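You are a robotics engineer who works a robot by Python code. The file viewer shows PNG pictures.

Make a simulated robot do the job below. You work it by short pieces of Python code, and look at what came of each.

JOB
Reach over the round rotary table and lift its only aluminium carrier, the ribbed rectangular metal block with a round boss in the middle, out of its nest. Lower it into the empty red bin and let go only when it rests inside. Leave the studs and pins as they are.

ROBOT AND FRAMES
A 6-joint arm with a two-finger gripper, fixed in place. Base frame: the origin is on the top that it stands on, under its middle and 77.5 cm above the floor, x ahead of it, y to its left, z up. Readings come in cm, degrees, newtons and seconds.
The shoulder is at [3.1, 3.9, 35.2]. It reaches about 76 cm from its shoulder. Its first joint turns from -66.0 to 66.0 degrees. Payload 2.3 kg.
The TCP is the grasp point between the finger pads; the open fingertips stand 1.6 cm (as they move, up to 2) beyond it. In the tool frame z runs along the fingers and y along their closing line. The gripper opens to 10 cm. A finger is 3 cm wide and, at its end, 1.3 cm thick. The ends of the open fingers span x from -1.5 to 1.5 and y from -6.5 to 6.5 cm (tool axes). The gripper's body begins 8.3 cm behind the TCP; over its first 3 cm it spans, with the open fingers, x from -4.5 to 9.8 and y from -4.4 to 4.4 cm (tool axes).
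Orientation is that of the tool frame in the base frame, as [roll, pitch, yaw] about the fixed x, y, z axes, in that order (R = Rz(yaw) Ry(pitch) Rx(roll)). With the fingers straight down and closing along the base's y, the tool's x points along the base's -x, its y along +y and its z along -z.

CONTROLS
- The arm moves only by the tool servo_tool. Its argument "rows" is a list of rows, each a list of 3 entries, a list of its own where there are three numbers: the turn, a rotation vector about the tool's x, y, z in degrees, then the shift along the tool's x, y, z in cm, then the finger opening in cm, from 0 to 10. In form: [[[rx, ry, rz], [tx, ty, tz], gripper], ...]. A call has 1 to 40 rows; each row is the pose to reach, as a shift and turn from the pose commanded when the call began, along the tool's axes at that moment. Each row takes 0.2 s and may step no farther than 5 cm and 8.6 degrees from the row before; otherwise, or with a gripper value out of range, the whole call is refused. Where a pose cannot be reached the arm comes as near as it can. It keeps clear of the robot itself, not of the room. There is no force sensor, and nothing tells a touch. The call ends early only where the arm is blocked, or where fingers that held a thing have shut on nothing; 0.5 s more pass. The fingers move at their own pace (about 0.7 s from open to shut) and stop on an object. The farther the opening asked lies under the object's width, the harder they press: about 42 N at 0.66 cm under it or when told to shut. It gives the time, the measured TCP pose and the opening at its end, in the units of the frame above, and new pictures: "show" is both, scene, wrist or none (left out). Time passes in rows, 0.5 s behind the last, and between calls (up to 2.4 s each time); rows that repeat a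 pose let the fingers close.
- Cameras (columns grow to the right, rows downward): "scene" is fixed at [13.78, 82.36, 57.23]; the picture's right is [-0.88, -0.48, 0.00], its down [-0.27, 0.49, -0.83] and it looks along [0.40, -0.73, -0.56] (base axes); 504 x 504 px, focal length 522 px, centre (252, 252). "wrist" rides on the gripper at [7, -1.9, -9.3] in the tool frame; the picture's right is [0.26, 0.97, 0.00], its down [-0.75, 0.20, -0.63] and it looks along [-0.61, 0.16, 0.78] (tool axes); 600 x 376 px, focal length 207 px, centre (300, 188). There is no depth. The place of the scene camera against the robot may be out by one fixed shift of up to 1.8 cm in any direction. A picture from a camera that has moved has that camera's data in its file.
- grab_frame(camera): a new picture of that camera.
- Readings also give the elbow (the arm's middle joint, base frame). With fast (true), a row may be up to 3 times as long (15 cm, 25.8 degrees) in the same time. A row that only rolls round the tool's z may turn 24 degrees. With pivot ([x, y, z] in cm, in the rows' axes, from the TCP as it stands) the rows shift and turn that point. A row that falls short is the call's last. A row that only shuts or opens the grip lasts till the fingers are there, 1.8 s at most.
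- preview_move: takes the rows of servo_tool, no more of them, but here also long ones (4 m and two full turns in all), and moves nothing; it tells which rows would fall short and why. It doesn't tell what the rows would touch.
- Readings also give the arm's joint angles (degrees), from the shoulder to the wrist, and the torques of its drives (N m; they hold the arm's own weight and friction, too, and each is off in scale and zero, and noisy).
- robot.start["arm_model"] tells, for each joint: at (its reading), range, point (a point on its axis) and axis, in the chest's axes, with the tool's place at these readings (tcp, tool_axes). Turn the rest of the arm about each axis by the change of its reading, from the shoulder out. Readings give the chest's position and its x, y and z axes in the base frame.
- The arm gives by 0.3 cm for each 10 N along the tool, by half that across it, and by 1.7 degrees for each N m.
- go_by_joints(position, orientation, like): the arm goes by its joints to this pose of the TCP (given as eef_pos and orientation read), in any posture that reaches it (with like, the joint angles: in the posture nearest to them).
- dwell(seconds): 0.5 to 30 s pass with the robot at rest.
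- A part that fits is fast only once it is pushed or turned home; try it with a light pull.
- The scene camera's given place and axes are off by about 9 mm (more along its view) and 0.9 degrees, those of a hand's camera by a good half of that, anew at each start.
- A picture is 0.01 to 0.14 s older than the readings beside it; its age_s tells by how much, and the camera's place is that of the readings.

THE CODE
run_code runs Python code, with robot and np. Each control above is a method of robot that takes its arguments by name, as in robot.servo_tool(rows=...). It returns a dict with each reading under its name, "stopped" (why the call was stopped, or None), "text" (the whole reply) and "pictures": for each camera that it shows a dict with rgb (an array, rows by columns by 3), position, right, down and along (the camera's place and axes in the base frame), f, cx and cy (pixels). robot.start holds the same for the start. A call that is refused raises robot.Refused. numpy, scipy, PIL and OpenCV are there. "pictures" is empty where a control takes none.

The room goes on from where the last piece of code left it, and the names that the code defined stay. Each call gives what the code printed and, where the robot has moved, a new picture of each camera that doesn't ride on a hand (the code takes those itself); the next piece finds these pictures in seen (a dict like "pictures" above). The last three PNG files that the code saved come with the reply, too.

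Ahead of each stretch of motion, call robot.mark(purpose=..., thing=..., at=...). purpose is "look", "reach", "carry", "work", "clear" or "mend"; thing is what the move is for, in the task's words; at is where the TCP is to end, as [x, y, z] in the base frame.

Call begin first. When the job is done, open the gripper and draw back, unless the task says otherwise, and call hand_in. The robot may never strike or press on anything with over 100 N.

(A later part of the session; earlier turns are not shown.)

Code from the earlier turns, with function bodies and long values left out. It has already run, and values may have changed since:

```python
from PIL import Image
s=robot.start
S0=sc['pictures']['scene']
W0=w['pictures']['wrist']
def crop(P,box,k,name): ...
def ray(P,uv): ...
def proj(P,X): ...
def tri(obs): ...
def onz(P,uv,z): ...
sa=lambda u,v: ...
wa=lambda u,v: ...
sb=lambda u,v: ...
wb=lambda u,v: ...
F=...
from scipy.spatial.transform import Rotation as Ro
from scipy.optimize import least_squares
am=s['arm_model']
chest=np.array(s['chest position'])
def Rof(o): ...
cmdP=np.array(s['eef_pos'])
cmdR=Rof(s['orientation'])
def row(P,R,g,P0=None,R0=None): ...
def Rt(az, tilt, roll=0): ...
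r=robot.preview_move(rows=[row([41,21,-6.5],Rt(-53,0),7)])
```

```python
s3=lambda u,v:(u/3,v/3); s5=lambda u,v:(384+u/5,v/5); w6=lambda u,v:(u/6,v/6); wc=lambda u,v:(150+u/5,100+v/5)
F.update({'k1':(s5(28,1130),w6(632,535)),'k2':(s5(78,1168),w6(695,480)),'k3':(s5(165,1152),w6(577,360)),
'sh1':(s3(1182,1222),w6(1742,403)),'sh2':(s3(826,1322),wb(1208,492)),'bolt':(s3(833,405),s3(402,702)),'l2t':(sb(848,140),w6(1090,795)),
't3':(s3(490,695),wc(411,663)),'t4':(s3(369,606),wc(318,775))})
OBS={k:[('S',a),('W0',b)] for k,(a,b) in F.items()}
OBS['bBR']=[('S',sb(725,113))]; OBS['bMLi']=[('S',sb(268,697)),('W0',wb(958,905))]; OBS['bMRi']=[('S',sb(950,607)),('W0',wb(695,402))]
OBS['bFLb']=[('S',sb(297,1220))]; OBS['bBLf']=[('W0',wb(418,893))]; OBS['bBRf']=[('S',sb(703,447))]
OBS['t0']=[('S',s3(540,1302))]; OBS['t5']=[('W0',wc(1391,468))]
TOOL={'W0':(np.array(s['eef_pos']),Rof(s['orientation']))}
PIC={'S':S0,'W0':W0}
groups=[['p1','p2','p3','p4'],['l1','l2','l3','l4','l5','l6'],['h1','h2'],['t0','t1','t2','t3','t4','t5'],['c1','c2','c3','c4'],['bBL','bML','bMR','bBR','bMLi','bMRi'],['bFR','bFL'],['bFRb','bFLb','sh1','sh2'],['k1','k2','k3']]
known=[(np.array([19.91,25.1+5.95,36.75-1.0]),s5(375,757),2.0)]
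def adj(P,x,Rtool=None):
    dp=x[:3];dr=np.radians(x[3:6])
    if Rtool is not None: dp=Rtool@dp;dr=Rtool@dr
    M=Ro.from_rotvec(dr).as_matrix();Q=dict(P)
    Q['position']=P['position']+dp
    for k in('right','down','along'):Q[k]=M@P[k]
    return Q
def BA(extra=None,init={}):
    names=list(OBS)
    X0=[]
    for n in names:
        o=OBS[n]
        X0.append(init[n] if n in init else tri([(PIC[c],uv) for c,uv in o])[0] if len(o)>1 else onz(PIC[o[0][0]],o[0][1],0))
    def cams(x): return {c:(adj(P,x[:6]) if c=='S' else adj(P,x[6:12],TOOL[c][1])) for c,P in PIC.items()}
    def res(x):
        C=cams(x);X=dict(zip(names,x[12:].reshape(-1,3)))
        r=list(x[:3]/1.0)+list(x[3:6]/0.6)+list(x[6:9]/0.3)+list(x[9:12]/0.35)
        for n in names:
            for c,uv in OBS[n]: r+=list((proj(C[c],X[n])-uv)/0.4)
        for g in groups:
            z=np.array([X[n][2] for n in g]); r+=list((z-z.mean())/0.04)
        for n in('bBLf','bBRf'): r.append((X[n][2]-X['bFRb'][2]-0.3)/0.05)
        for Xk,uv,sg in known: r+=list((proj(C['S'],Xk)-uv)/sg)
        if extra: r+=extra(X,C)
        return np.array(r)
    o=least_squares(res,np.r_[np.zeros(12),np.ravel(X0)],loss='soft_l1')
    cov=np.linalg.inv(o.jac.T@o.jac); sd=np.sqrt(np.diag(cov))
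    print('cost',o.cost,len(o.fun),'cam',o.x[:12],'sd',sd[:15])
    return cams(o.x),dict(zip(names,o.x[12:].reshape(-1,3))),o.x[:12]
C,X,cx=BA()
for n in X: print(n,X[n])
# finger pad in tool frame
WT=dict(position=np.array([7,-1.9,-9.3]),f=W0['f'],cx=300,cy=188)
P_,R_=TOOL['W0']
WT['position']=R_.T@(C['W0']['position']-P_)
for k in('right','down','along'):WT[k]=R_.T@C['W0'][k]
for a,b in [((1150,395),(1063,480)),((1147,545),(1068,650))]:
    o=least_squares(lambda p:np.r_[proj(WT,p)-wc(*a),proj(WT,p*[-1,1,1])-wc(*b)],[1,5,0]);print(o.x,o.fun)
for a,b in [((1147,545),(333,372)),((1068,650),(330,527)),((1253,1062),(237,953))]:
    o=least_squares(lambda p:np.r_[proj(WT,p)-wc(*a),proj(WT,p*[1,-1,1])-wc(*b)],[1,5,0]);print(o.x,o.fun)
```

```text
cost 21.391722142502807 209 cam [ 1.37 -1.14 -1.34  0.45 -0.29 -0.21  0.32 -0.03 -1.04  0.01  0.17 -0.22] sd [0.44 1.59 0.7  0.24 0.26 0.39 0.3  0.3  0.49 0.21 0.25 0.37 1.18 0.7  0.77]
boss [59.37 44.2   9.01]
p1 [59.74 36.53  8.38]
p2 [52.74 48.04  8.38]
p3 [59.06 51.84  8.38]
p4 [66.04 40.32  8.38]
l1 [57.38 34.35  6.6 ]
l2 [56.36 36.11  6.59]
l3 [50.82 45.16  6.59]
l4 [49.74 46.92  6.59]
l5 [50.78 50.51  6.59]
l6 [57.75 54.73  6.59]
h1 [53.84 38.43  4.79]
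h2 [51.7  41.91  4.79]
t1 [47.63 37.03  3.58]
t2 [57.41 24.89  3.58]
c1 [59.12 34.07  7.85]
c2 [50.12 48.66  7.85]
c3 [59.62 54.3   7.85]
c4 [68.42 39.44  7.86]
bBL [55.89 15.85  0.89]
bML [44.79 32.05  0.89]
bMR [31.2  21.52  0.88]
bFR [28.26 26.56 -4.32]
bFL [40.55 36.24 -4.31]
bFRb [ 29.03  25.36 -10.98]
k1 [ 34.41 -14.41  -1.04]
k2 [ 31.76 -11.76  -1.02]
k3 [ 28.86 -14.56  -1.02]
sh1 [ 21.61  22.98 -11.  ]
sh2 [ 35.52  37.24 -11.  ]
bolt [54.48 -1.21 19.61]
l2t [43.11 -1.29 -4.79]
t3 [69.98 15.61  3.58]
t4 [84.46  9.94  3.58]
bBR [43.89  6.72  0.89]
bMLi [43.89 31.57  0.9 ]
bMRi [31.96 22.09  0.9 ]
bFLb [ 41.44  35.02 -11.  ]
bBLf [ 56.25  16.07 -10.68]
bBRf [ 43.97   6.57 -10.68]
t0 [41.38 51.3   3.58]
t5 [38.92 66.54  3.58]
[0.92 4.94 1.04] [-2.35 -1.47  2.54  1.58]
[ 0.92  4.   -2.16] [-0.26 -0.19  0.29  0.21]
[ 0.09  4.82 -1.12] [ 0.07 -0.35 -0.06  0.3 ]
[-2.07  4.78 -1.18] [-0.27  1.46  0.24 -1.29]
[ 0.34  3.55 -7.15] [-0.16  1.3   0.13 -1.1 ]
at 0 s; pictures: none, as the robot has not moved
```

```python
AT=np.array(am['at']);PT=np.array(am['point']);AX=np.array(am['axis']);RG=np.array(am['range'])
def fk(q):
    R=np.eye(3);t=np.zeros(3)
    for i in range(7):
        if i==2: continue
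        M=Ro.from_rotvec(AX[i]/np.linalg.norm(AX[i])*np.radians(q[i]-AT[i])).as_matrix()
        t=t+R@(PT[i]-M@PT[i]);R=R@M
    return R@np.array(am['tcp'])+t+chest, R@np.array(am['tool_axes']).T
IDX=[0,1,3,4,5,6]
def ik(P,R,q0):
    def f(x):
        q=np.zeros(7);q[IDX]=x;p,r=fk(q)
        return np.r_[p-P,Ro.from_matrix(r.T@R).as_rotvec()*30]
    lo=[-90,-100,11.2,-400,-130,-400];hi=[90,130,160,400,130,400]
    o=least_squares(f,np.clip(np.array(q0,float)[IDX],np.array(lo)+1e-3,np.array(hi)-1e-3),bounds=(lo,hi));q=np.zeros(7);q[IDX]=o.x
    return q,np.linalg.norm(o.fun)
Cc=np.array([59.37,44.2,8.2])
for az in (39,40,41,42,44):
  for t in (44,46,48):
    R=Rt(az,t,180);P=Cc-1.2*R[:,2]
    print(az,t,*ik(P,R,[-35,80,0,30,10,30,165]))
for t in (15,20,25,30,35):
    R=Rt(48,t,180);P=np.array([43.5,22,-7.2])-1.2*R[:,2]
    print('bin',t,*ik(P,R,[-22,80,0,90,120,20,60]))
from PIL import ImageDraw
im=Image.fromarray(S0['rgb']).resize((1512,1512),Image.BICUBIC);d=ImageDraw.Draw(im)
for z in(-8.3,-11.3):
    pts=[tuple(proj(C['S'],P_+R_@np.array([x,y,z]))*3) for x,y in[(-4.5,-4.4),(-4.5,4.4),(9.8,4.4),(9.8,-4.4),(-4.5,-4.4)]];d.line(pts,fill='yellow')
pts=[tuple(proj(C['S'],P_+R_@np.array([x,y,1.6]))*3) for x,y in[(-1.5,-6.5),(-1.5,6.5),(1.5,6.5),(1.5,-6.5),(-1.5,-6.5)]];d.line(pts,fill='yellow')
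im.crop((1112,0,1512,520)).resize((800,1040)).save('a.png')
```

```text
39 44 [-36.06  96.66   0.    11.2    4.33  28.08 174.06] 0.23563686629595762
39 46 [-36.03  93.18   0.    20.33   6.09  20.63 172.23] 4.632122172869074e-13
39 48 [-36.    90.54   0.    27.82   9.36  13.86 168.9 ] 3.152311720483155e-12
40 44 [-35.79  96.66   0.    11.2    6.17  28.18 171.53] 0.25091576953212696
40 46 [-35.75  93.39   0.    19.86   8.55  21.04 169.05] 7.266635379181745e-11
40 48 [-35.71  90.65   0.    27.55  13.09  14.23 164.42] 9.192652225135685e-12
41 44 [-35.53  96.66   0.    11.2    7.99  28.32 169.02] 0.2716202249707934
41 46 [-35.47  93.69   0.    19.18  10.86  21.61 166.04] 2.8043415202228485e-14
41 48 [-35.42  90.81   0.    27.18  16.53  14.72 160.23] 4.128262206184954e-11
42 44 [-35.26  96.65   0.    11.2    9.79  28.48 166.53] 0.2977241012552158
42 46 [-35.19  94.12   0.    18.23  12.95  22.38 163.25] 1.8273648177969087e-13
42 48 [-35.13  91.02   0.    26.71  19.66  15.34 156.38] 4.0344302817626475e-14
44 44 [-34.74  96.65   0.    11.2   13.28  28.91 161.66] 0.3659930390350972
44 46 [-34.64  95.7    0.    14.67  16.15  24.88 158.74] 1.2905083297901407e-11
44 48 [-34.55  91.59   0.    25.38  24.83  16.9  149.76] 2.758627475234855e-14
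bin 15 [-24.05  81.1    0.    84.41  83.1    6.07  73.71] 3.740625535077136e-14
bin 20 [-23.    81.14   0.    88.59 133.58  11.5   22.17] 2.6984974741166816e-14
bin 25 [-21.9   81.77   0.    91.98 146.28  19.56   8.22] 1.93971019028842e-13
bin 30 [-20.76  82.95   0.    94.58 150.64  27.81   2.42] 2.796907576654744e-14
bin 35 [-19.58  84.63   0.    96.4  152.26  35.9   -0.84] 1.7710215468072406e-13
at 0 s; pictures: a.png
```

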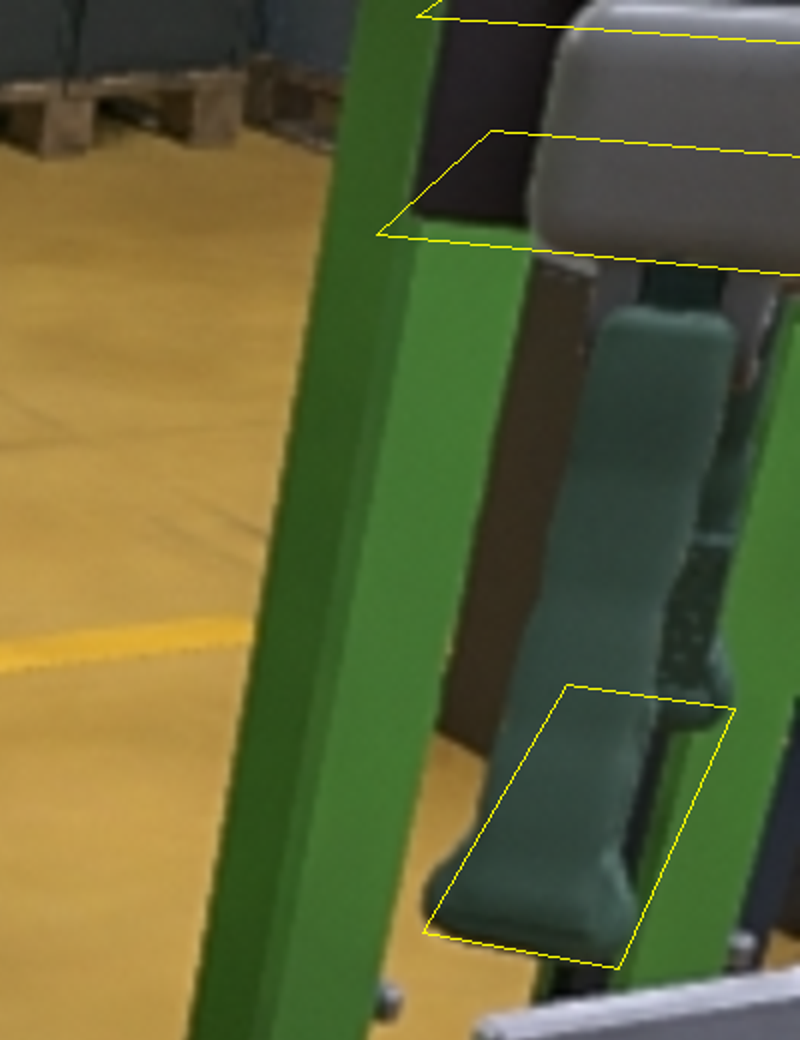

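```python
Rg=Rt(41,46,180);Pg=Cc-1.2*Rg[:,2]
Ppre=Pg-3.0*Rg[:,2]+[0,0,2.5]
qpre,e=ik(Ppre,Rg,[-35,80,0,30,10,30,165]);print(Ppre,qpre,e)
q0=np.array(s['joint angles'])
def ease(n):
    u=np.arange(1,n+1)/n; return u*u*(3-2*u)
def chk(poses,P0=None,R0=None):
    P0=cmdP if P0 is None else P0; R0=cmdR if R0 is None else R0
    m=[]
    for P,R in poses:
        m.append((np.linalg.norm(P-P0),np.degrees(Ro.from_matrix(R0.T@R).magnitude())));P0,R0=P,R
    return np.max(m,0)
poses=[];q=q0
U=ease(28)
for u in U:
    P=cmdP+(Ppre-cmdP)*u+np.array([0,0,3*np.sin(np.pi*u)])
    az=51.6+(41-51.6)*u
    R=Rt(az,46*u,51.6+(180-51.6)*u)
    q,e=ik(P,R,q);poses.append((P,R));print(P,q,round(e,2))
print(chk(poses))
rows=[row(P,R,10-2.5*u) for (P,R),u in zip(poses,U)]
print(robot.preview_move(rows=rows)['text'])
```

```text
[57.09 42.22 13.62] [-35.25  75.41   0.    49.93  25.28   9.71 151.04] 2.5637321567247648e-14
[20.05 25.16 36.7 ] [-51.45   2.06   0.   110.64   0.    67.13  51.97] 0.0
[20.45 25.35 36.55] [-51.1    2.54   0.   110.45   0.    66.34  53.12] 0.0
[21.1  25.65 36.31] [-50.54   3.31   0.   110.14   0.02  65.08  54.97] 0.0
[21.97 26.05 35.99] [-49.82   4.37   0.   109.7    0.06  63.38  57.49] 0.0
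[23.04 26.54 35.59] [-48.96   5.71   0.   109.13   0.13  61.29  60.61] 0.0
[24.3  27.12 35.11] [-48.01   7.3    0.   108.43   0.26  58.84  64.29] 0.0
[25.72 27.77 34.55] [-46.99   9.16   0.   107.59   0.45  56.07  68.48] 0.0
[27.28 28.49 33.91] [-45.94  11.27   0.   106.61   0.71  53.02  73.11] 0.0
[28.96 29.27 33.19] [-44.89  13.63   0.   105.49   1.05  49.71  78.13] 0.0
[30.75 30.09 32.39] [-43.85  16.24   0.   104.21   1.5   46.19  83.46] 0.0
[32.62 30.95 31.48] [-42.84  19.1    0.   102.77   2.06  42.49  89.01] 0.0
[34.54 31.84 30.48] [-41.89  22.2    0.   101.15   2.75  38.66  94.72] 0.0
[36.51 32.74 29.38] [-41.    25.53   0.    99.31   3.61  34.77 100.47] 0.0
[38.5  33.66 28.18] [-40.17  29.08   0.    97.23   4.66  30.89 106.15] 0.0
[40.49 34.57 26.9 ] [-39.42  32.83   0.    94.87   5.96  27.1  111.65] 0.0
[42.46 35.48 25.56] [-38.74  36.75   0.    92.19   7.56  23.49 116.82] 0.0
[44.38 36.37 24.16] [-38.12  40.81   0.    89.17   9.53  20.16 121.54] 0.0
[46.25 37.23 22.74] [-37.58  44.95   0.    85.78  11.92  17.19 125.67] 0.0
[48.04 38.05 21.33] [-37.11  49.12   0.    82.05  14.73  14.66 129.14] 0.0
[49.72 38.82 19.95] [-36.7   53.27   0.    78.    17.86  12.61 131.96] 0.0
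[51.28 39.54 18.65] [-36.35  57.34   0.    73.68  21.05  11.06 134.32] 0.0
[52.7  40.2  17.44] [-36.05  61.24   0.    69.2   23.87  10.   136.57] 0.0
[53.96 40.78 16.35] [-35.8   64.91   0.    64.67  25.87   9.39 139.08] 0.0
[55.03 41.27 15.42] [-35.6   68.24   0.    60.28  26.8    9.15 142.03] 0.0
[55.9  41.67 14.66] [-35.45  71.12   0.    56.28  26.76   9.19 145.22] 0.0
[56.55 41.97 14.09] [-35.34  73.4    0.    52.97  26.18   9.4  148.16] 0.0
[56.95 42.15 13.74] [-35.27  74.88   0.    50.74  25.54   9.62 150.26] 0.0
[57.09 42.22 13.62] [-35.25  75.41   0.    49.93  25.28   9.71 151.04] 0.0
[2.55 7.79]
every row is in reach
at 0 s; pictures: scene
```

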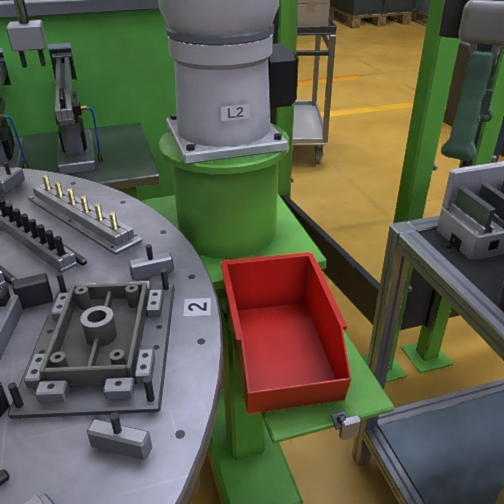

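```python
robot.mark(purpose='reach',thing='aluminium carrier',at=[float(v) for v in Ppre])
r=robot.servo_tool(rows=rows,show='both');print(r['text'])
cmdP,cmdR=poses[-1]
r1=r
W1=robot.grab_frame(camera='wrist')['pictures']['wrist'];S1=robot.grab_frame(camera='scene')['pictures']['scene']
crop(W1,(0,0,600,376),3,'a.png');crop(S1,(0,100,400,450),4,'b.png')
```

```text
time: 6.0
eef_pos: [57.16, 42.13, 13.57]
orientation: [-179.9, -45.8, 40.8]
gripper_width: 7.62
joint angles: [-35.2, 75.2, 0.0, 50.0, 24.4, 10.1, 152.1]
joint torques: [-0.54, -12.72, -0.36, -4.15, 0.08, -0.75, 0.0]
elbow: [28.09, 19.76, 40.02]
joints allow a turn about the tool's z of: [20.0, -320.0]
chest position: [0.01, 0.01, 35.38]
chest axes: [[1.0, 0.0, 0.0], [0.0, 1.0, 0.0], [0.0, 0.0, 1.0]]
at 6 s; pictures: scene, a.png, b.png
```

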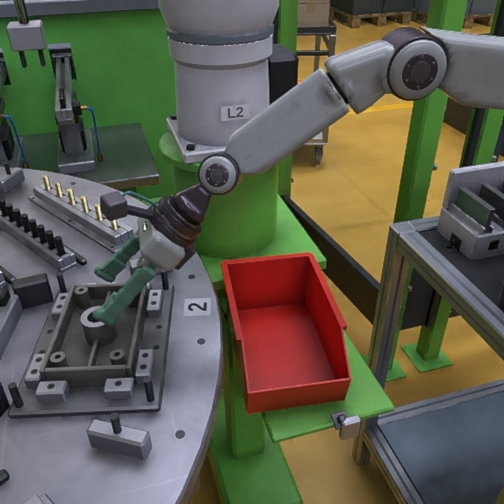

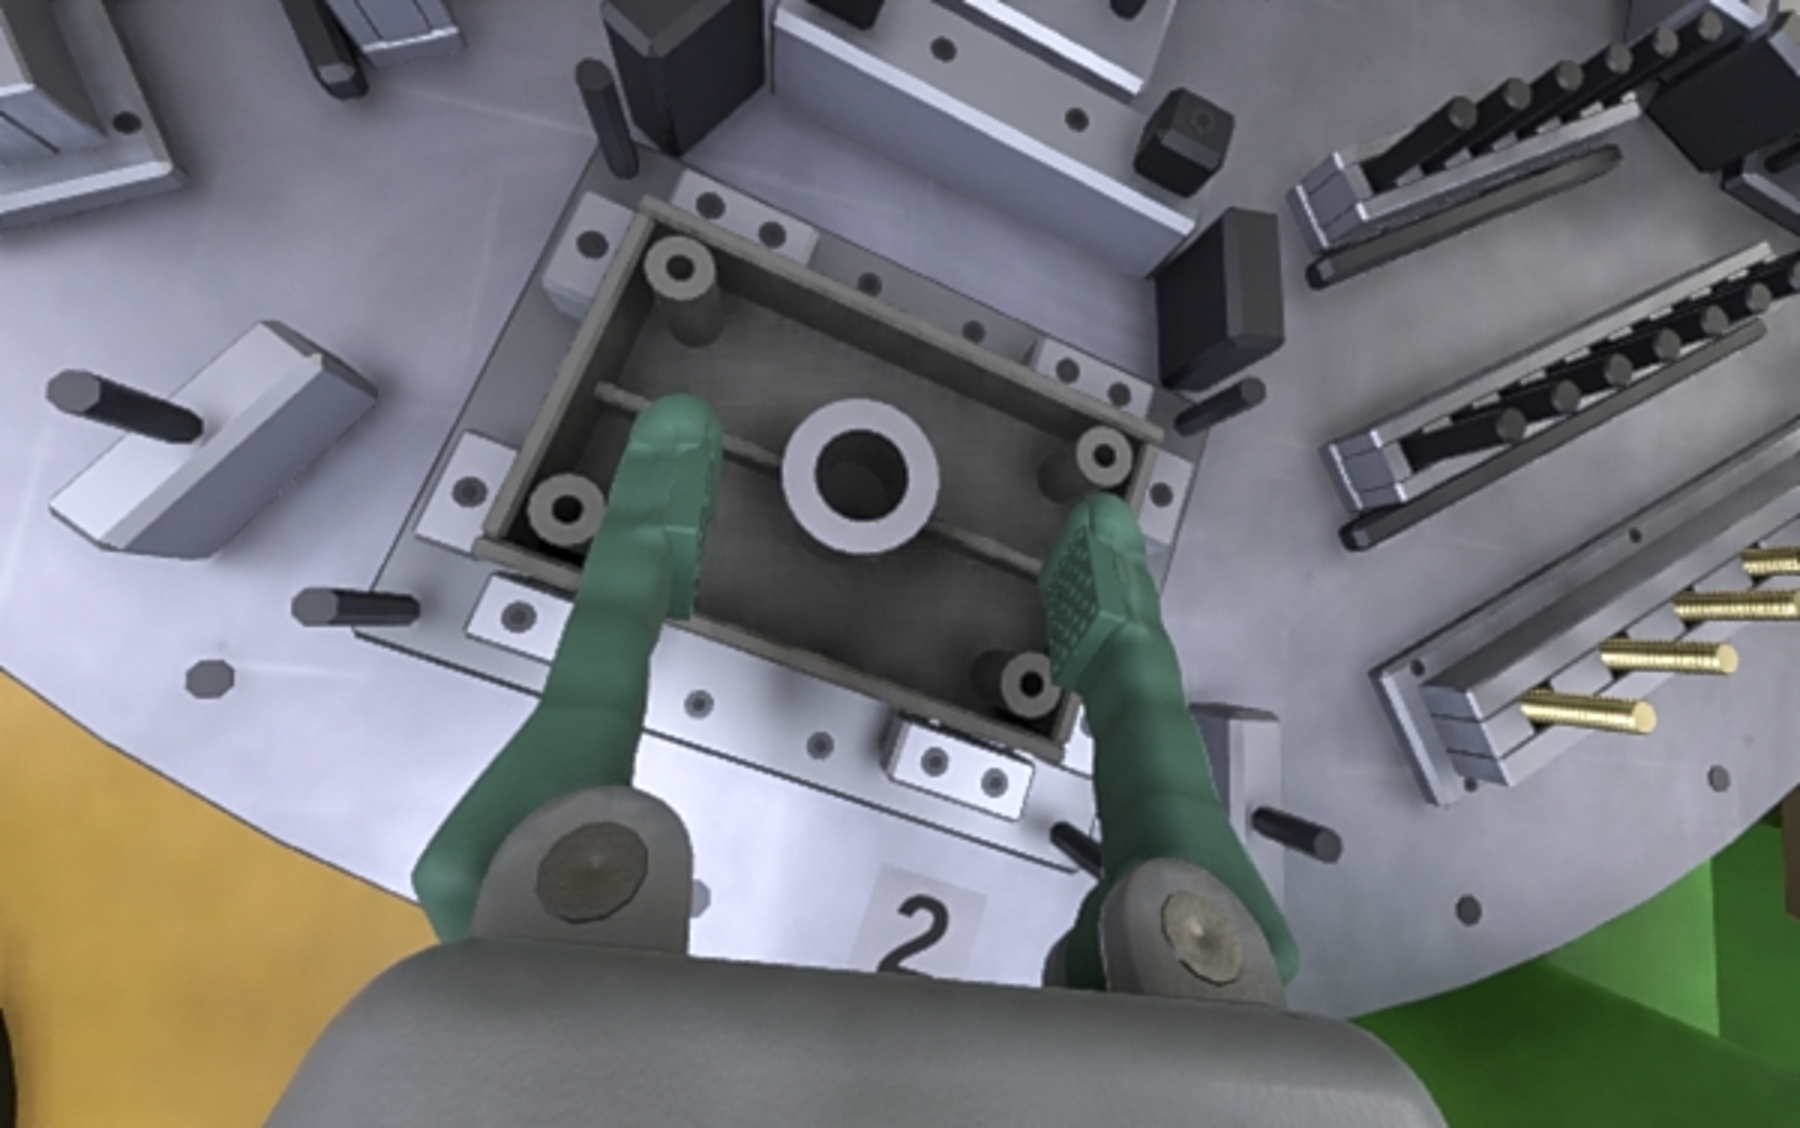

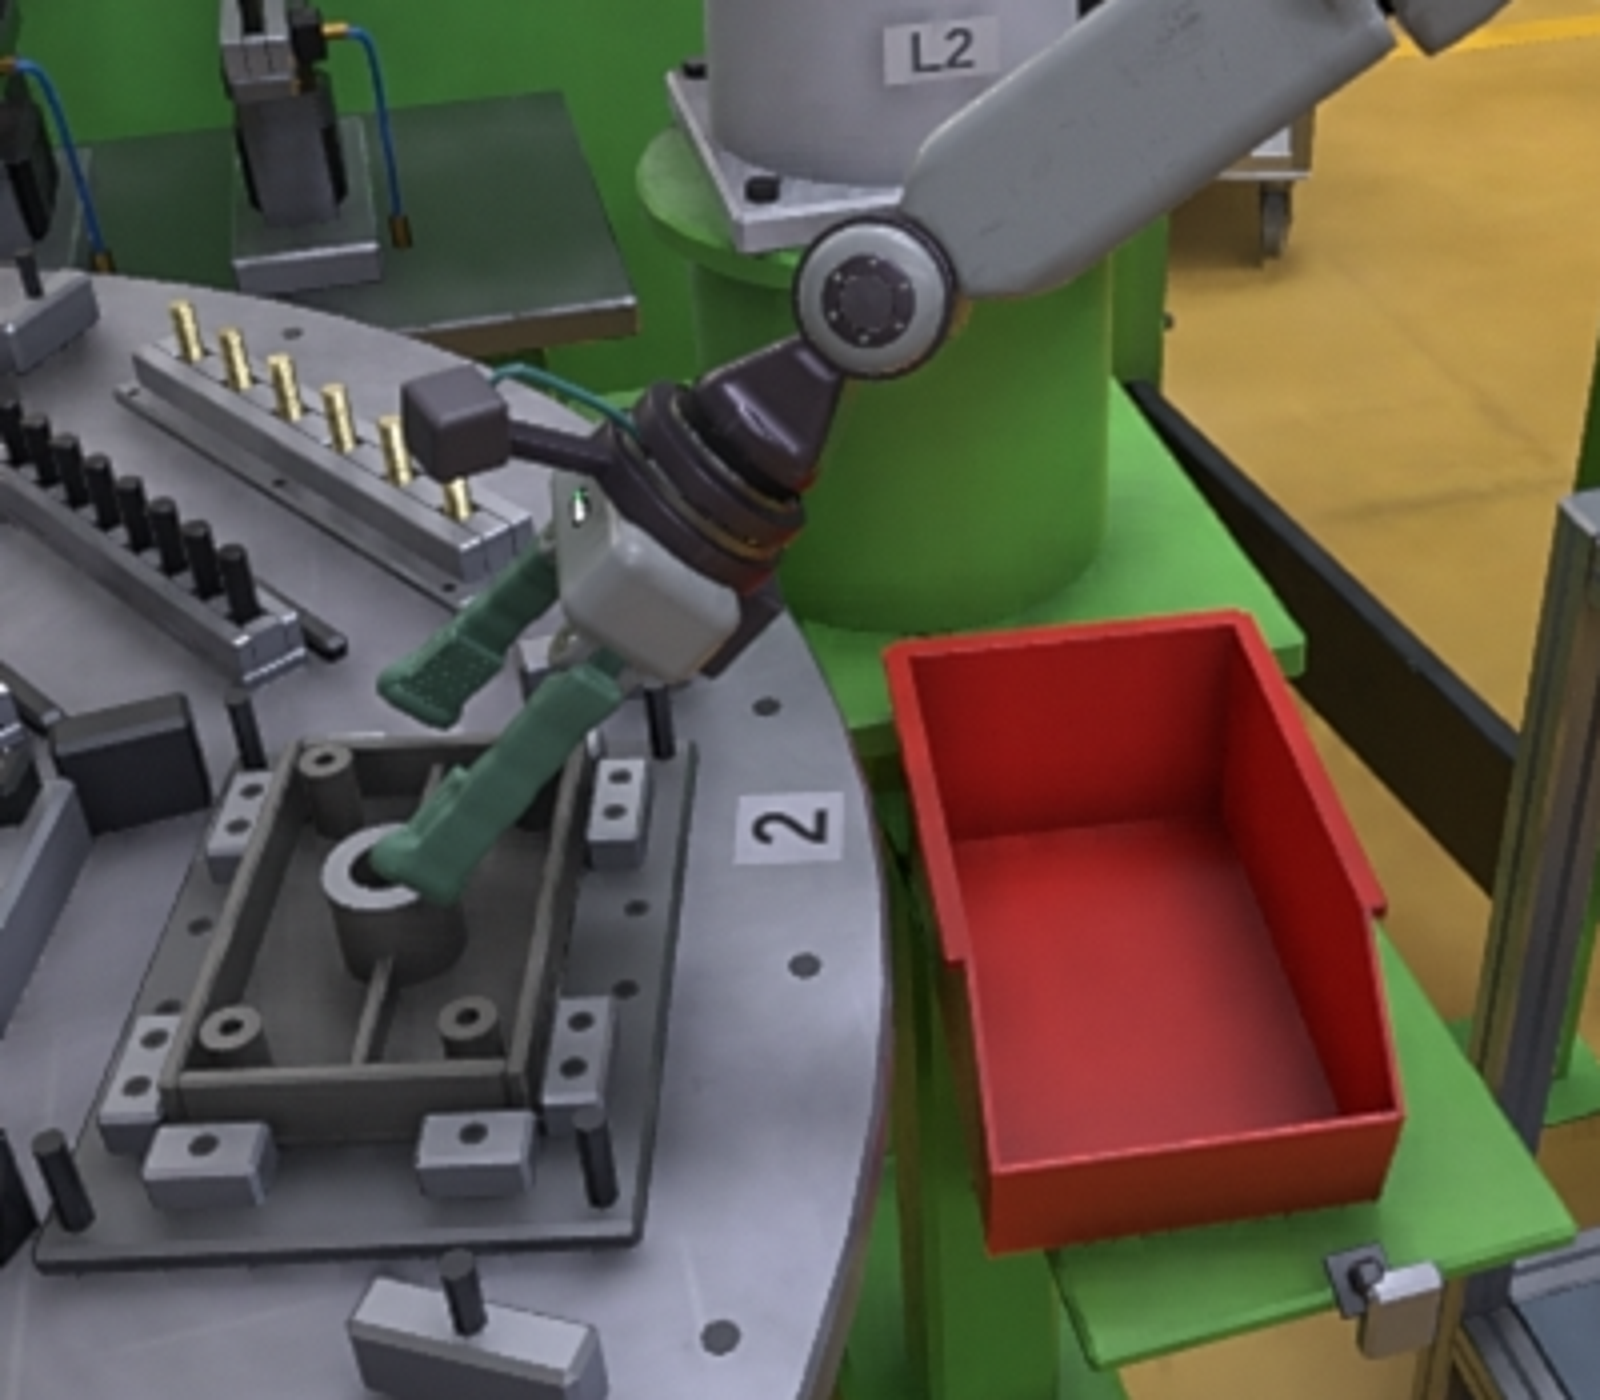

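```python
PIC['W1']=W1;TOOL['W1']=(np.array(r1['eef_pos']),Rof(r1['orientation']))
for n,uv in dict(l7=(204,729),l8=(231,657),l9=(356,339),l10=(377,286),h4=(300,489)).items(): OBS[n]=[('S',sa(*uv))]
groups[1]+=['l7','l8','l9','l10'];groups[2]+=['h4']
for n,uv in dict(boss=(860.5,476),p3=(680,267),p2=(566,510),p1=(1031,684),p4=(1103,456),l4=(518,616),l5=(468,491),l6=(592,244),l2=(934,762),l1=(994,782),h2=(698,703),h1=(820,745),t0=(209,679),t3=(1468,910),t4=(1718,778),c3=(645,196),c2=(472,553),c1=(1058,762),c4=(1166,431),l7=(710,205),l8=(771,234),l9=(1067,370),l10=(1119,395),h4=(973,331)).items(): OBS[n].append(('W1',s3(*uv)))
P1,R1=TOOL['W1'];s4=lambda u,v:(u/4,100+v/4)
known[1:]=[(P1+R1@[0,-4.6,1.25],s4(418,872),1.5),(P1+R1@[0,4.6,1.25],s4(420,698),1.5),(P1+R1@[0,0,-21.3],s4(876,293),1.0)]
C,X,cx=BA()
for n in X: print(n,X[n],[np.round(proj(C[c],X[n])-uv,1).tolist() for c,uv in OBS[n]])
for Xk,uv,sg in known: print(proj(C['S'],Xk)-uv)
eL=(X['p2']+X['p3']-X['p1']-X['p4']);eL/=np.linalg.norm(eL);eS=np.cross(eL,[0,0,1]);print('short axis az',np.degrees(np.arctan2(eS[1],eS[0])))
def onplane(P,uv,p,n):
    o,d=ray(P,uv);return o+d*((p-o)@n)/(d@n)
for uv in (sa(580,535),sa(657,247),sa(585,585)): 
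    for sg in (2.3,-7.95): 
        x=onplane(C['S'],uv,X['boss']+sg*eL,eL);print(sg,x,(x-X['boss'])@eS)
x=onplane(C['W1'],s3(598,391),X['boss']+7.95*eL,eL);print('rib end',x,(x-X['boss'])@eS)
print('boss dia',np.linalg.norm(onz(C['W1'],s3(782,476),X['boss'][2])-onz(C['W1'],s3(939,476),X['boss'][2])))
crop(S1,(80,180,220,340),9,'a.png');crop(W1,(150,50,410,270),6,'b.png')
```

```text
cost 33.95525622977468 278 cam [ 1.45 -2.01 -1.5   0.48 -0.22 -0.33  0.48 -0.07 -0.87 -0.25  0.04 -0.32] sd [0.26 0.23 0.17 0.13 0.12 0.27 0.13 0.09 0.13 0.17 0.15 0.23 0.12 0.07 0.14]
boss [58.39 43.99  9.73] [[0.3, 0.0], [-0.2, 0.0], [0.0, -0.2]]
p1 [58.76 36.48  9.12] [[0.1, -0.1], [-0.1, -0.0], [-0.0, -0.1]]
p2 [51.92 47.78  9.12] [[0.0, -0.0], [-0.1, -0.1], [-0.0, -0.0]]
p3 [58.12 51.5   9.12] [[-0.1, 0.0], [-0.2, -0.0], [-0.0, 0.0]]
p4 [64.89 40.21  9.12] [[0.2, 0.0], [0.0, -0.0], [0.0, -0.1]]
l1 [56.41 34.4   7.38] [[0.0, 0.1], [0.1, -0.0], [0.1, 0.0]]
l2 [55.38 36.1   7.39] [[0.3, -0.0], [0.1, -0.1], [0.1, -0.2]]
l3 [50.03 44.98  7.38] [[0.0, -0.0], [0.1, 0.0]]
l4 [48.99 46.71  7.38] [[-0.1, 0.1], [-0.0, 0.2], [-0.0, 0.1]]
l5 [50.   50.24  7.39] [[-0.1, 0.2], [0.0, 0.2], [0.0, 0.2]]
l6 [56.85 54.35  7.38] [[-0.1, 0.0], [-0.2, 0.3], [-0.1, 0.1]]
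h1 [52.98 38.37  5.6 ] [[0.0, 0.1], [-0.1, 0.0], [0.0, -0.0]]
h2 [50.9  41.8   5.59] [[-0.1, 0.1], [0.1, 0.1], [0.0, 0.1]]
t1 [46.89 37.01  4.42] [[0.1, -0.0], [0.1, 0.1]]
t2 [56.43 25.11  4.42] [[-0.0, -0.0], [0.0, -0.0]]
c1 [58.11 34.07  8.6 ] [[0.3, -0.3], [0.2, -0.1], [-0.0, -0.2]]
c2 [49.43 48.37  8.59] [[-0.3, -0.3], [-0.2, -0.2], [-0.2, 0.0]]
c3 [58.69 53.94  8.62] [[-0.3, 0.0], [0.0, 0.1], [-0.0, 0.3]]
c4 [67.48 39.47  8.62] [[-1.8, 0.2], [-0.3, 0.3], [-0.1, 0.4]]
bBL [54.96 16.23  1.73] [[-0.1, -0.1], [0.1, -0.2]]
bML [44.12 32.1   1.72] [[-0.1, -0.1], [0.2, -0.2]]
bMR [30.78 21.77  1.71] [[0.2, -0.3], [0.3, 0.2]]
bFR [27.91 26.72 -3.38] [[0.1, -0.0], [0.0, 0.1]]
bFL [39.97 36.21 -3.37] [[0.1, 0.1], [-0.2, 0.2]]
bFRb [28.65 25.57 -9.9 ] [[-0.3, 0.3], [-0.5, -0.4]]
k1 [ 33.82 -13.15   0.03] [[0.3, -1.5], [0.2, 0.1]]
k2 [ 31.22 -10.56   0.04] [[-0.4, -0.0], [0.0, -0.4]]
k3 [ 28.4  -13.28   0.05] [[-0.2, 0.2], [-0.1, -0.1]]
sh1 [21.38 23.23 -9.93] [[0.1, -0.2], [0.2, 0.1]]
sh2 [35.03 37.21 -9.92] [[-0.1, -0.3], [0.5, -0.6]]
bolt [53.57 -0.53 20.04] [[0.1, 0.3], [-0.1, 0.3]]
l2t [42.36 -0.46 -3.76] [[0.2, 0.3], [-0.1, 1.2]]
t3 [68.66 16.06  4.42] [[0.1, 0.2], [0.1, -0.1], [0.1, -0.0]]
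t4 [82.84 10.51  4.42] [[-0.1, -0.1], [0.2, -0.3], [0.0, 0.1]]
bBR [43.19  7.27  1.73] [[0.0, -0.0]]
bMLi [43.24 31.62  1.74] [[-0.2, 0.1], [-0.3, -0.4]]
bMRi [31.53 22.33  1.73] [[-0.0, 0.1], [-0.1, -0.0]]
bFLb [40.83 35.02 -9.92] [[0.0, -0.0]]
bBLf [55.36 16.51 -9.6 ] [[-0.0, 0.0]]
bBRf [43.24  7.15 -9.6 ] [[0.0, 0.0]]
t0 [40.78 51.    4.43] [[0.1, 0.1], [0.0, -0.0]]
t5 [38.33 65.99  4.42] [[0.0, 0.0]]
l7 [60.47 53.61  7.38] [[0.1, 0.0], [0.0, -0.0]]
l8 [61.47 51.91  7.39] [[0.3, 0.2], [0.1, -0.1]]
l9 [66.85 43.01  7.38] [[0.1, -0.0], [0.0, -0.1]]
l10 [67.86 41.29  7.37] [[0.3, -0.1], [0.0, -0.2]]
h4 [65.97 46.22  5.59] [[-0.1, -0.1], [-0.1, 0.1]]
[-1.04  0.45]
[-1.77 -0.41]
[-1.56 -0.19]
[ 0.87 -0.76]
short axis az 31.059934689967736
2.3 [57.16 45.94  7.79] -0.05309560380106045
-7.95 [65.57 39.04 -1.82] 3.590194344744375
2.3 [54.65 44.42 15.69] -2.983739718997671
-7.95 [62.56 37.22  7.66] 0.07194607779879743
2.3 [57.29 46.02  6.29] 0.09807534561492721
-7.95 [65.73 39.13 -3.63] 3.771675585689831
rib end [54.38 50.86  6.96] 0.10199101153129225
boss dia 4.237971509452341
at 6 s; pictures: a.png, b.png
```

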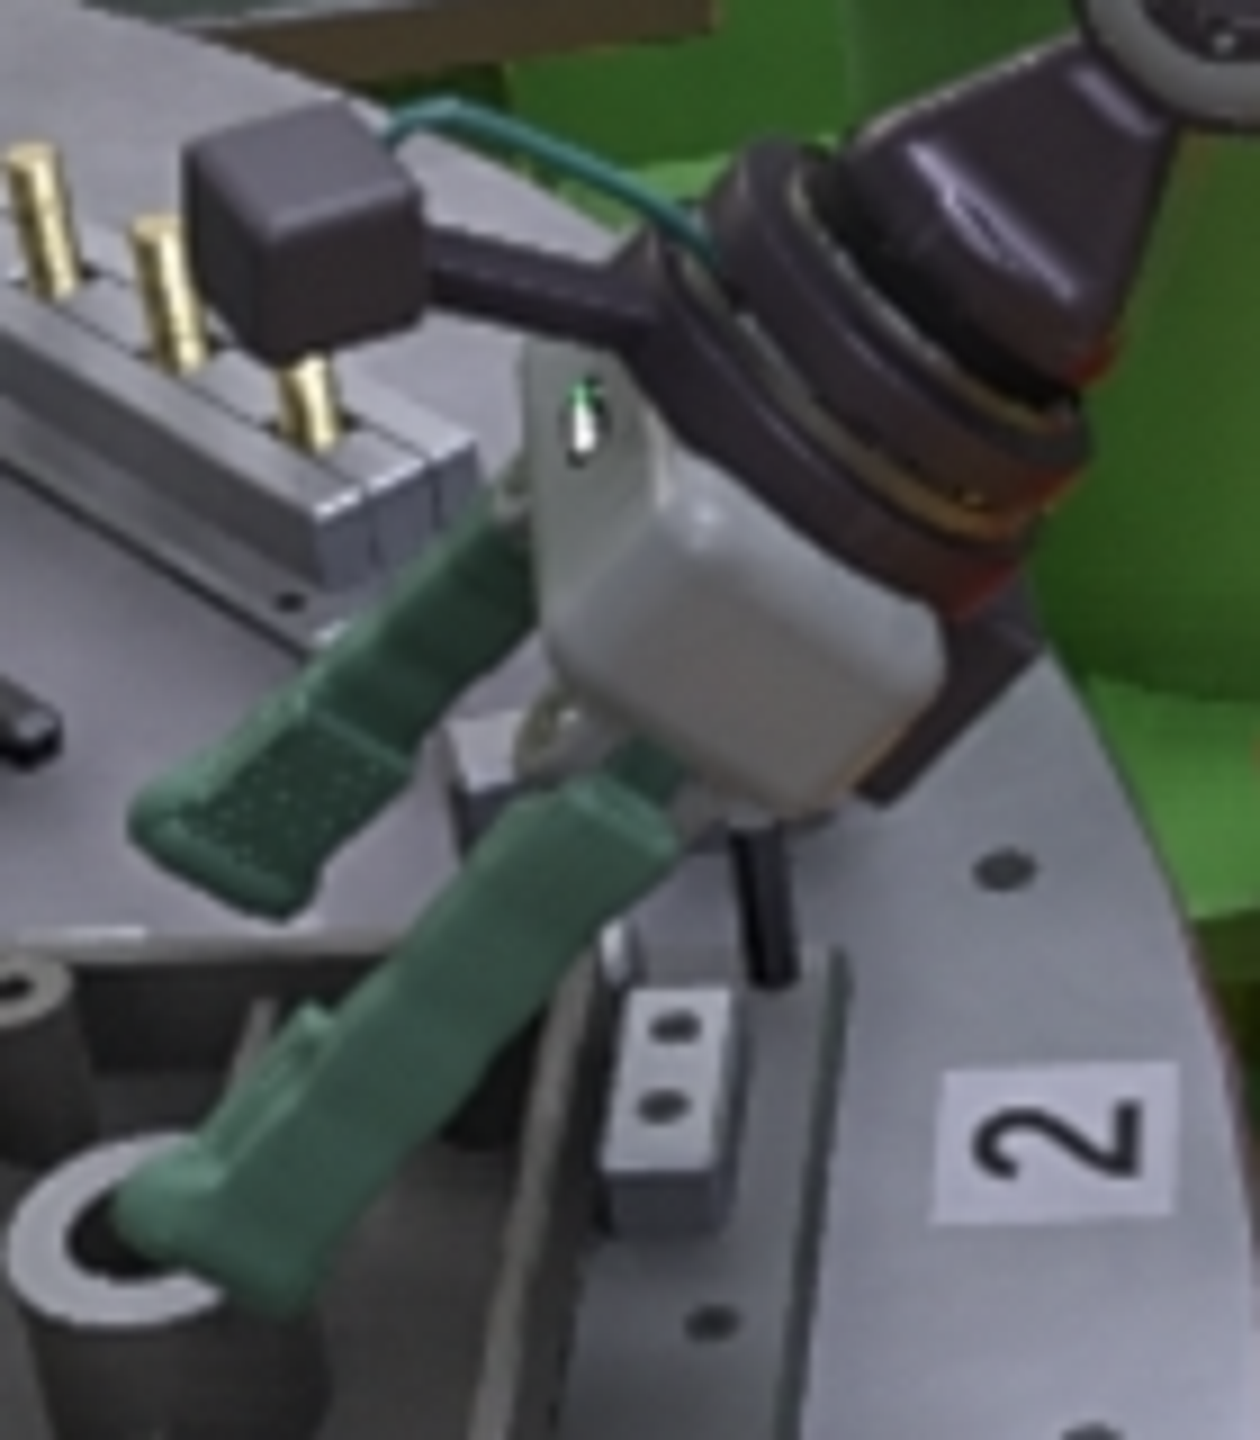

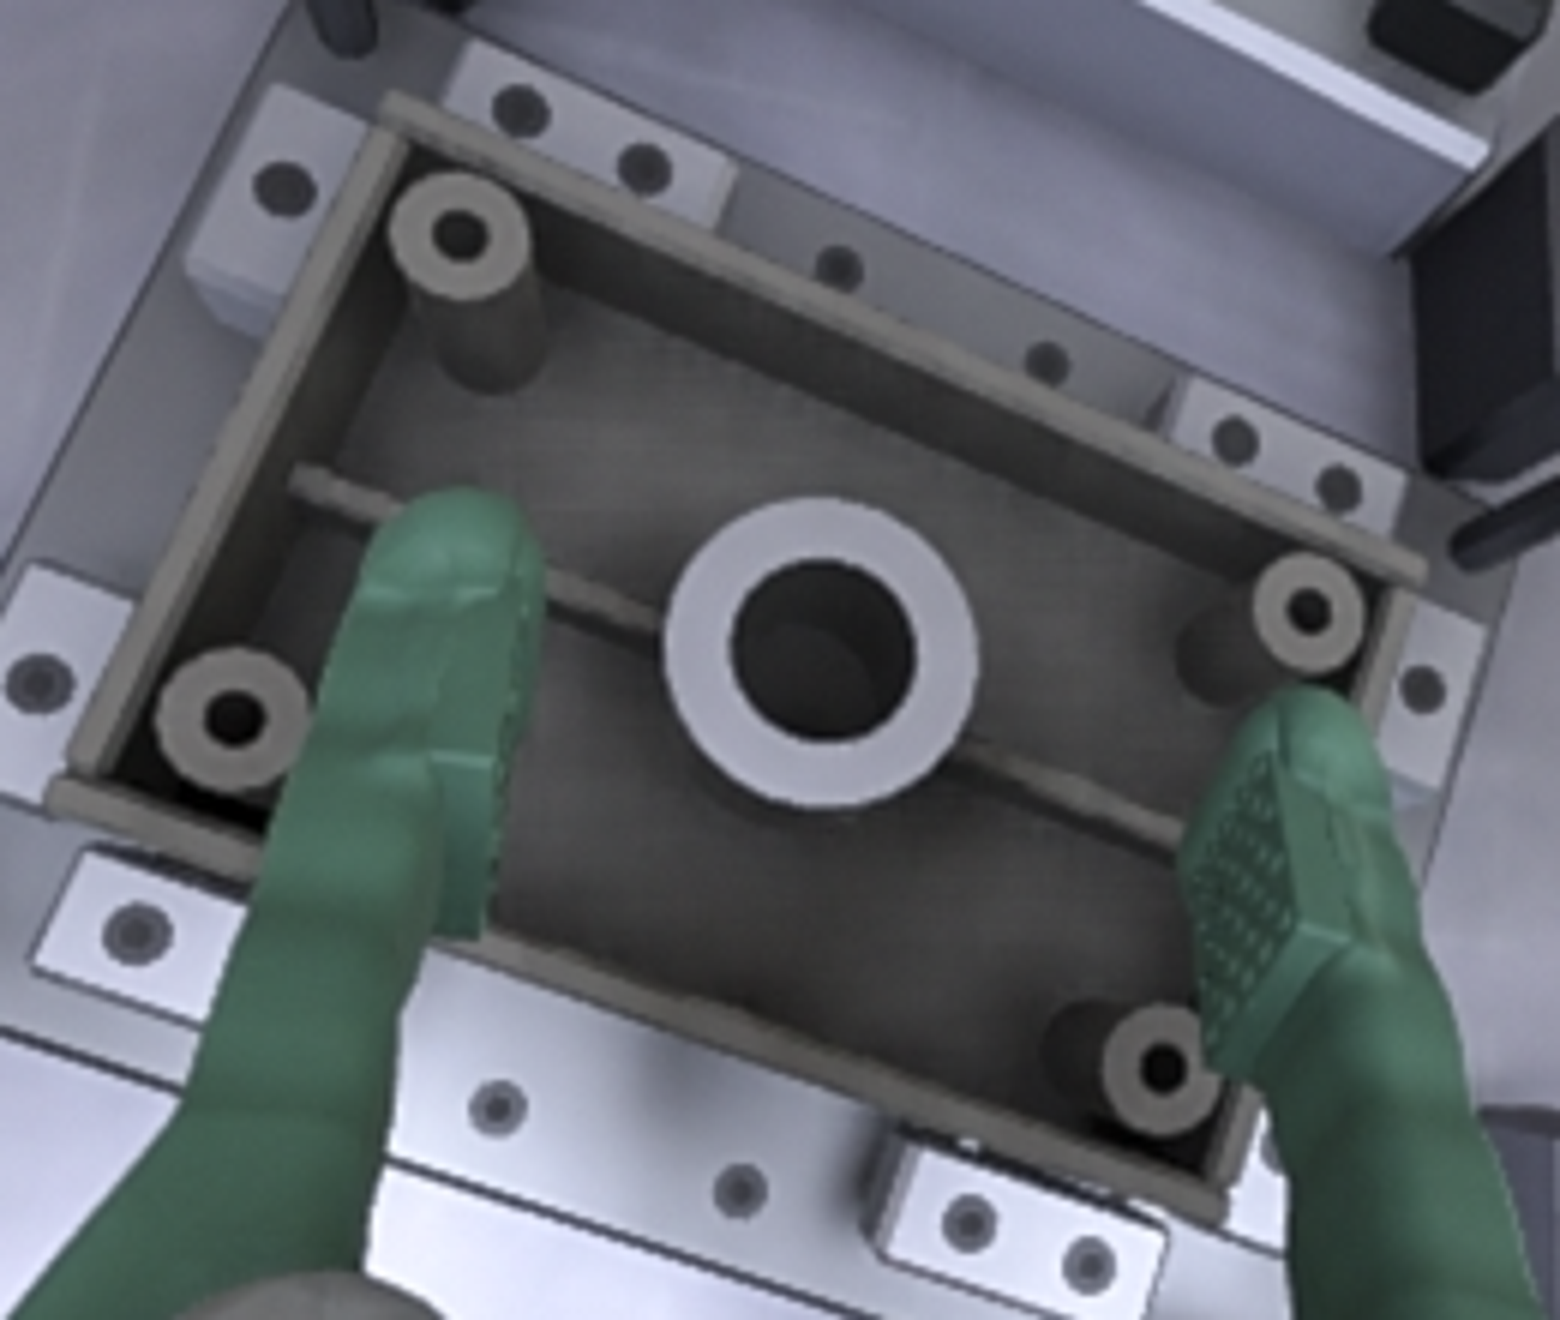

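```python
B=X['boss'].copy()
er=np.array([np.cos(np.radians(41)),np.sin(np.radians(41)),0])
Pg=B-0.45*er;Pg[2]=10.05;TG=44
qnow=np.array(r1['joint angles'])
poses=[];q=qnow;U=ease(9)
for u in U:
    P=cmdP+(Pg-cmdP)*np.array([1-(1-u)**1.5,1-(1-u)**1.5,u]);R=Rt(41,46+(TG-46)*u,180)
    q,e=ik(P,R,q);poses.append((P,R));print(P,q,round(e,2))
rows=[row(P,R,7.5-1.3*u) for (P,R),u in zip(poses,U)]
pv=robot.preview_move(rows=rows)['text'];print(pv)
def look():
    return robot.grab_frame(camera='wrist')['pictures']['wrist'],robot.grab_frame(camera='scene')['pictures']['scene']
if pv.startswith('every'):
    robot.mark(purpose='reach',thing='aluminium carrier',at=[float(v) for v in Pg])
    r2=robot.servo_tool(rows=rows);print(r2['text']);cmdP,cmdR=poses[-1]
    W2,S2=look();crop(S2,(40,230,190,400),8,'a.png');crop(W2,(170,80,430,300),6,'b.png')
```

```text
[57.14 42.29 13.5 ] [-35.29  75.84   0.    49.19  24.2   10.04 152.14] 0.0
[57.27 42.49 13.17] [-35.38  77.01   0.    47.17  21.63  10.97 154.8 ] 0.0
[57.44 42.75 12.69] [-35.51  78.73   0.    44.16  18.56  12.38 157.98] 0.0
[57.63 43.04 12.13] [-35.64  80.84   0.    40.45  15.7   14.18 160.97] 0.0
[57.79 43.3  11.54] [-35.76  83.15   0.    36.35  13.35  16.2  163.44] 0.0
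[57.93 43.5  10.97] [-35.86  85.45   0.    32.25  11.58  18.25 165.31] 0.0
[58.01 43.63 10.5 ] [-35.92  87.44   0.    28.66  10.39  20.06 166.58] 0.0
[58.05 43.69 10.17] [-35.95  88.81   0.    26.24   9.72  21.28 167.29] 0.0
[58.05 43.7  10.05] [-35.95  89.27   0.    25.44   9.53  21.67 167.49] 0.0
every row is in reach
time: 8.1
eef_pos: [58.19, 43.61, 9.98]
orientation: [180.0, -44.0, 40.8]
gripper_width: 6.36
joint angles: [-35.9, 88.8, 0.0, 26.0, 9.4, 21.6, 167.7]
joint torques: [-1.03, -11.51, -0.56, -3.76, 0.14, -0.36, 0.04]
elbow: [28.38, 20.37, 33.09]
joints allow a turn about the tool's z of: [0.0, -340.0]
chest position: [0.01, 0.01, 35.38]
chest axes: [[1.0, 0.0, 0.0], [0.0, 1.0, 0.0], [0.0, 0.0, 1.0]]
at 8 s; pictures: scene, a.png, b.png
```

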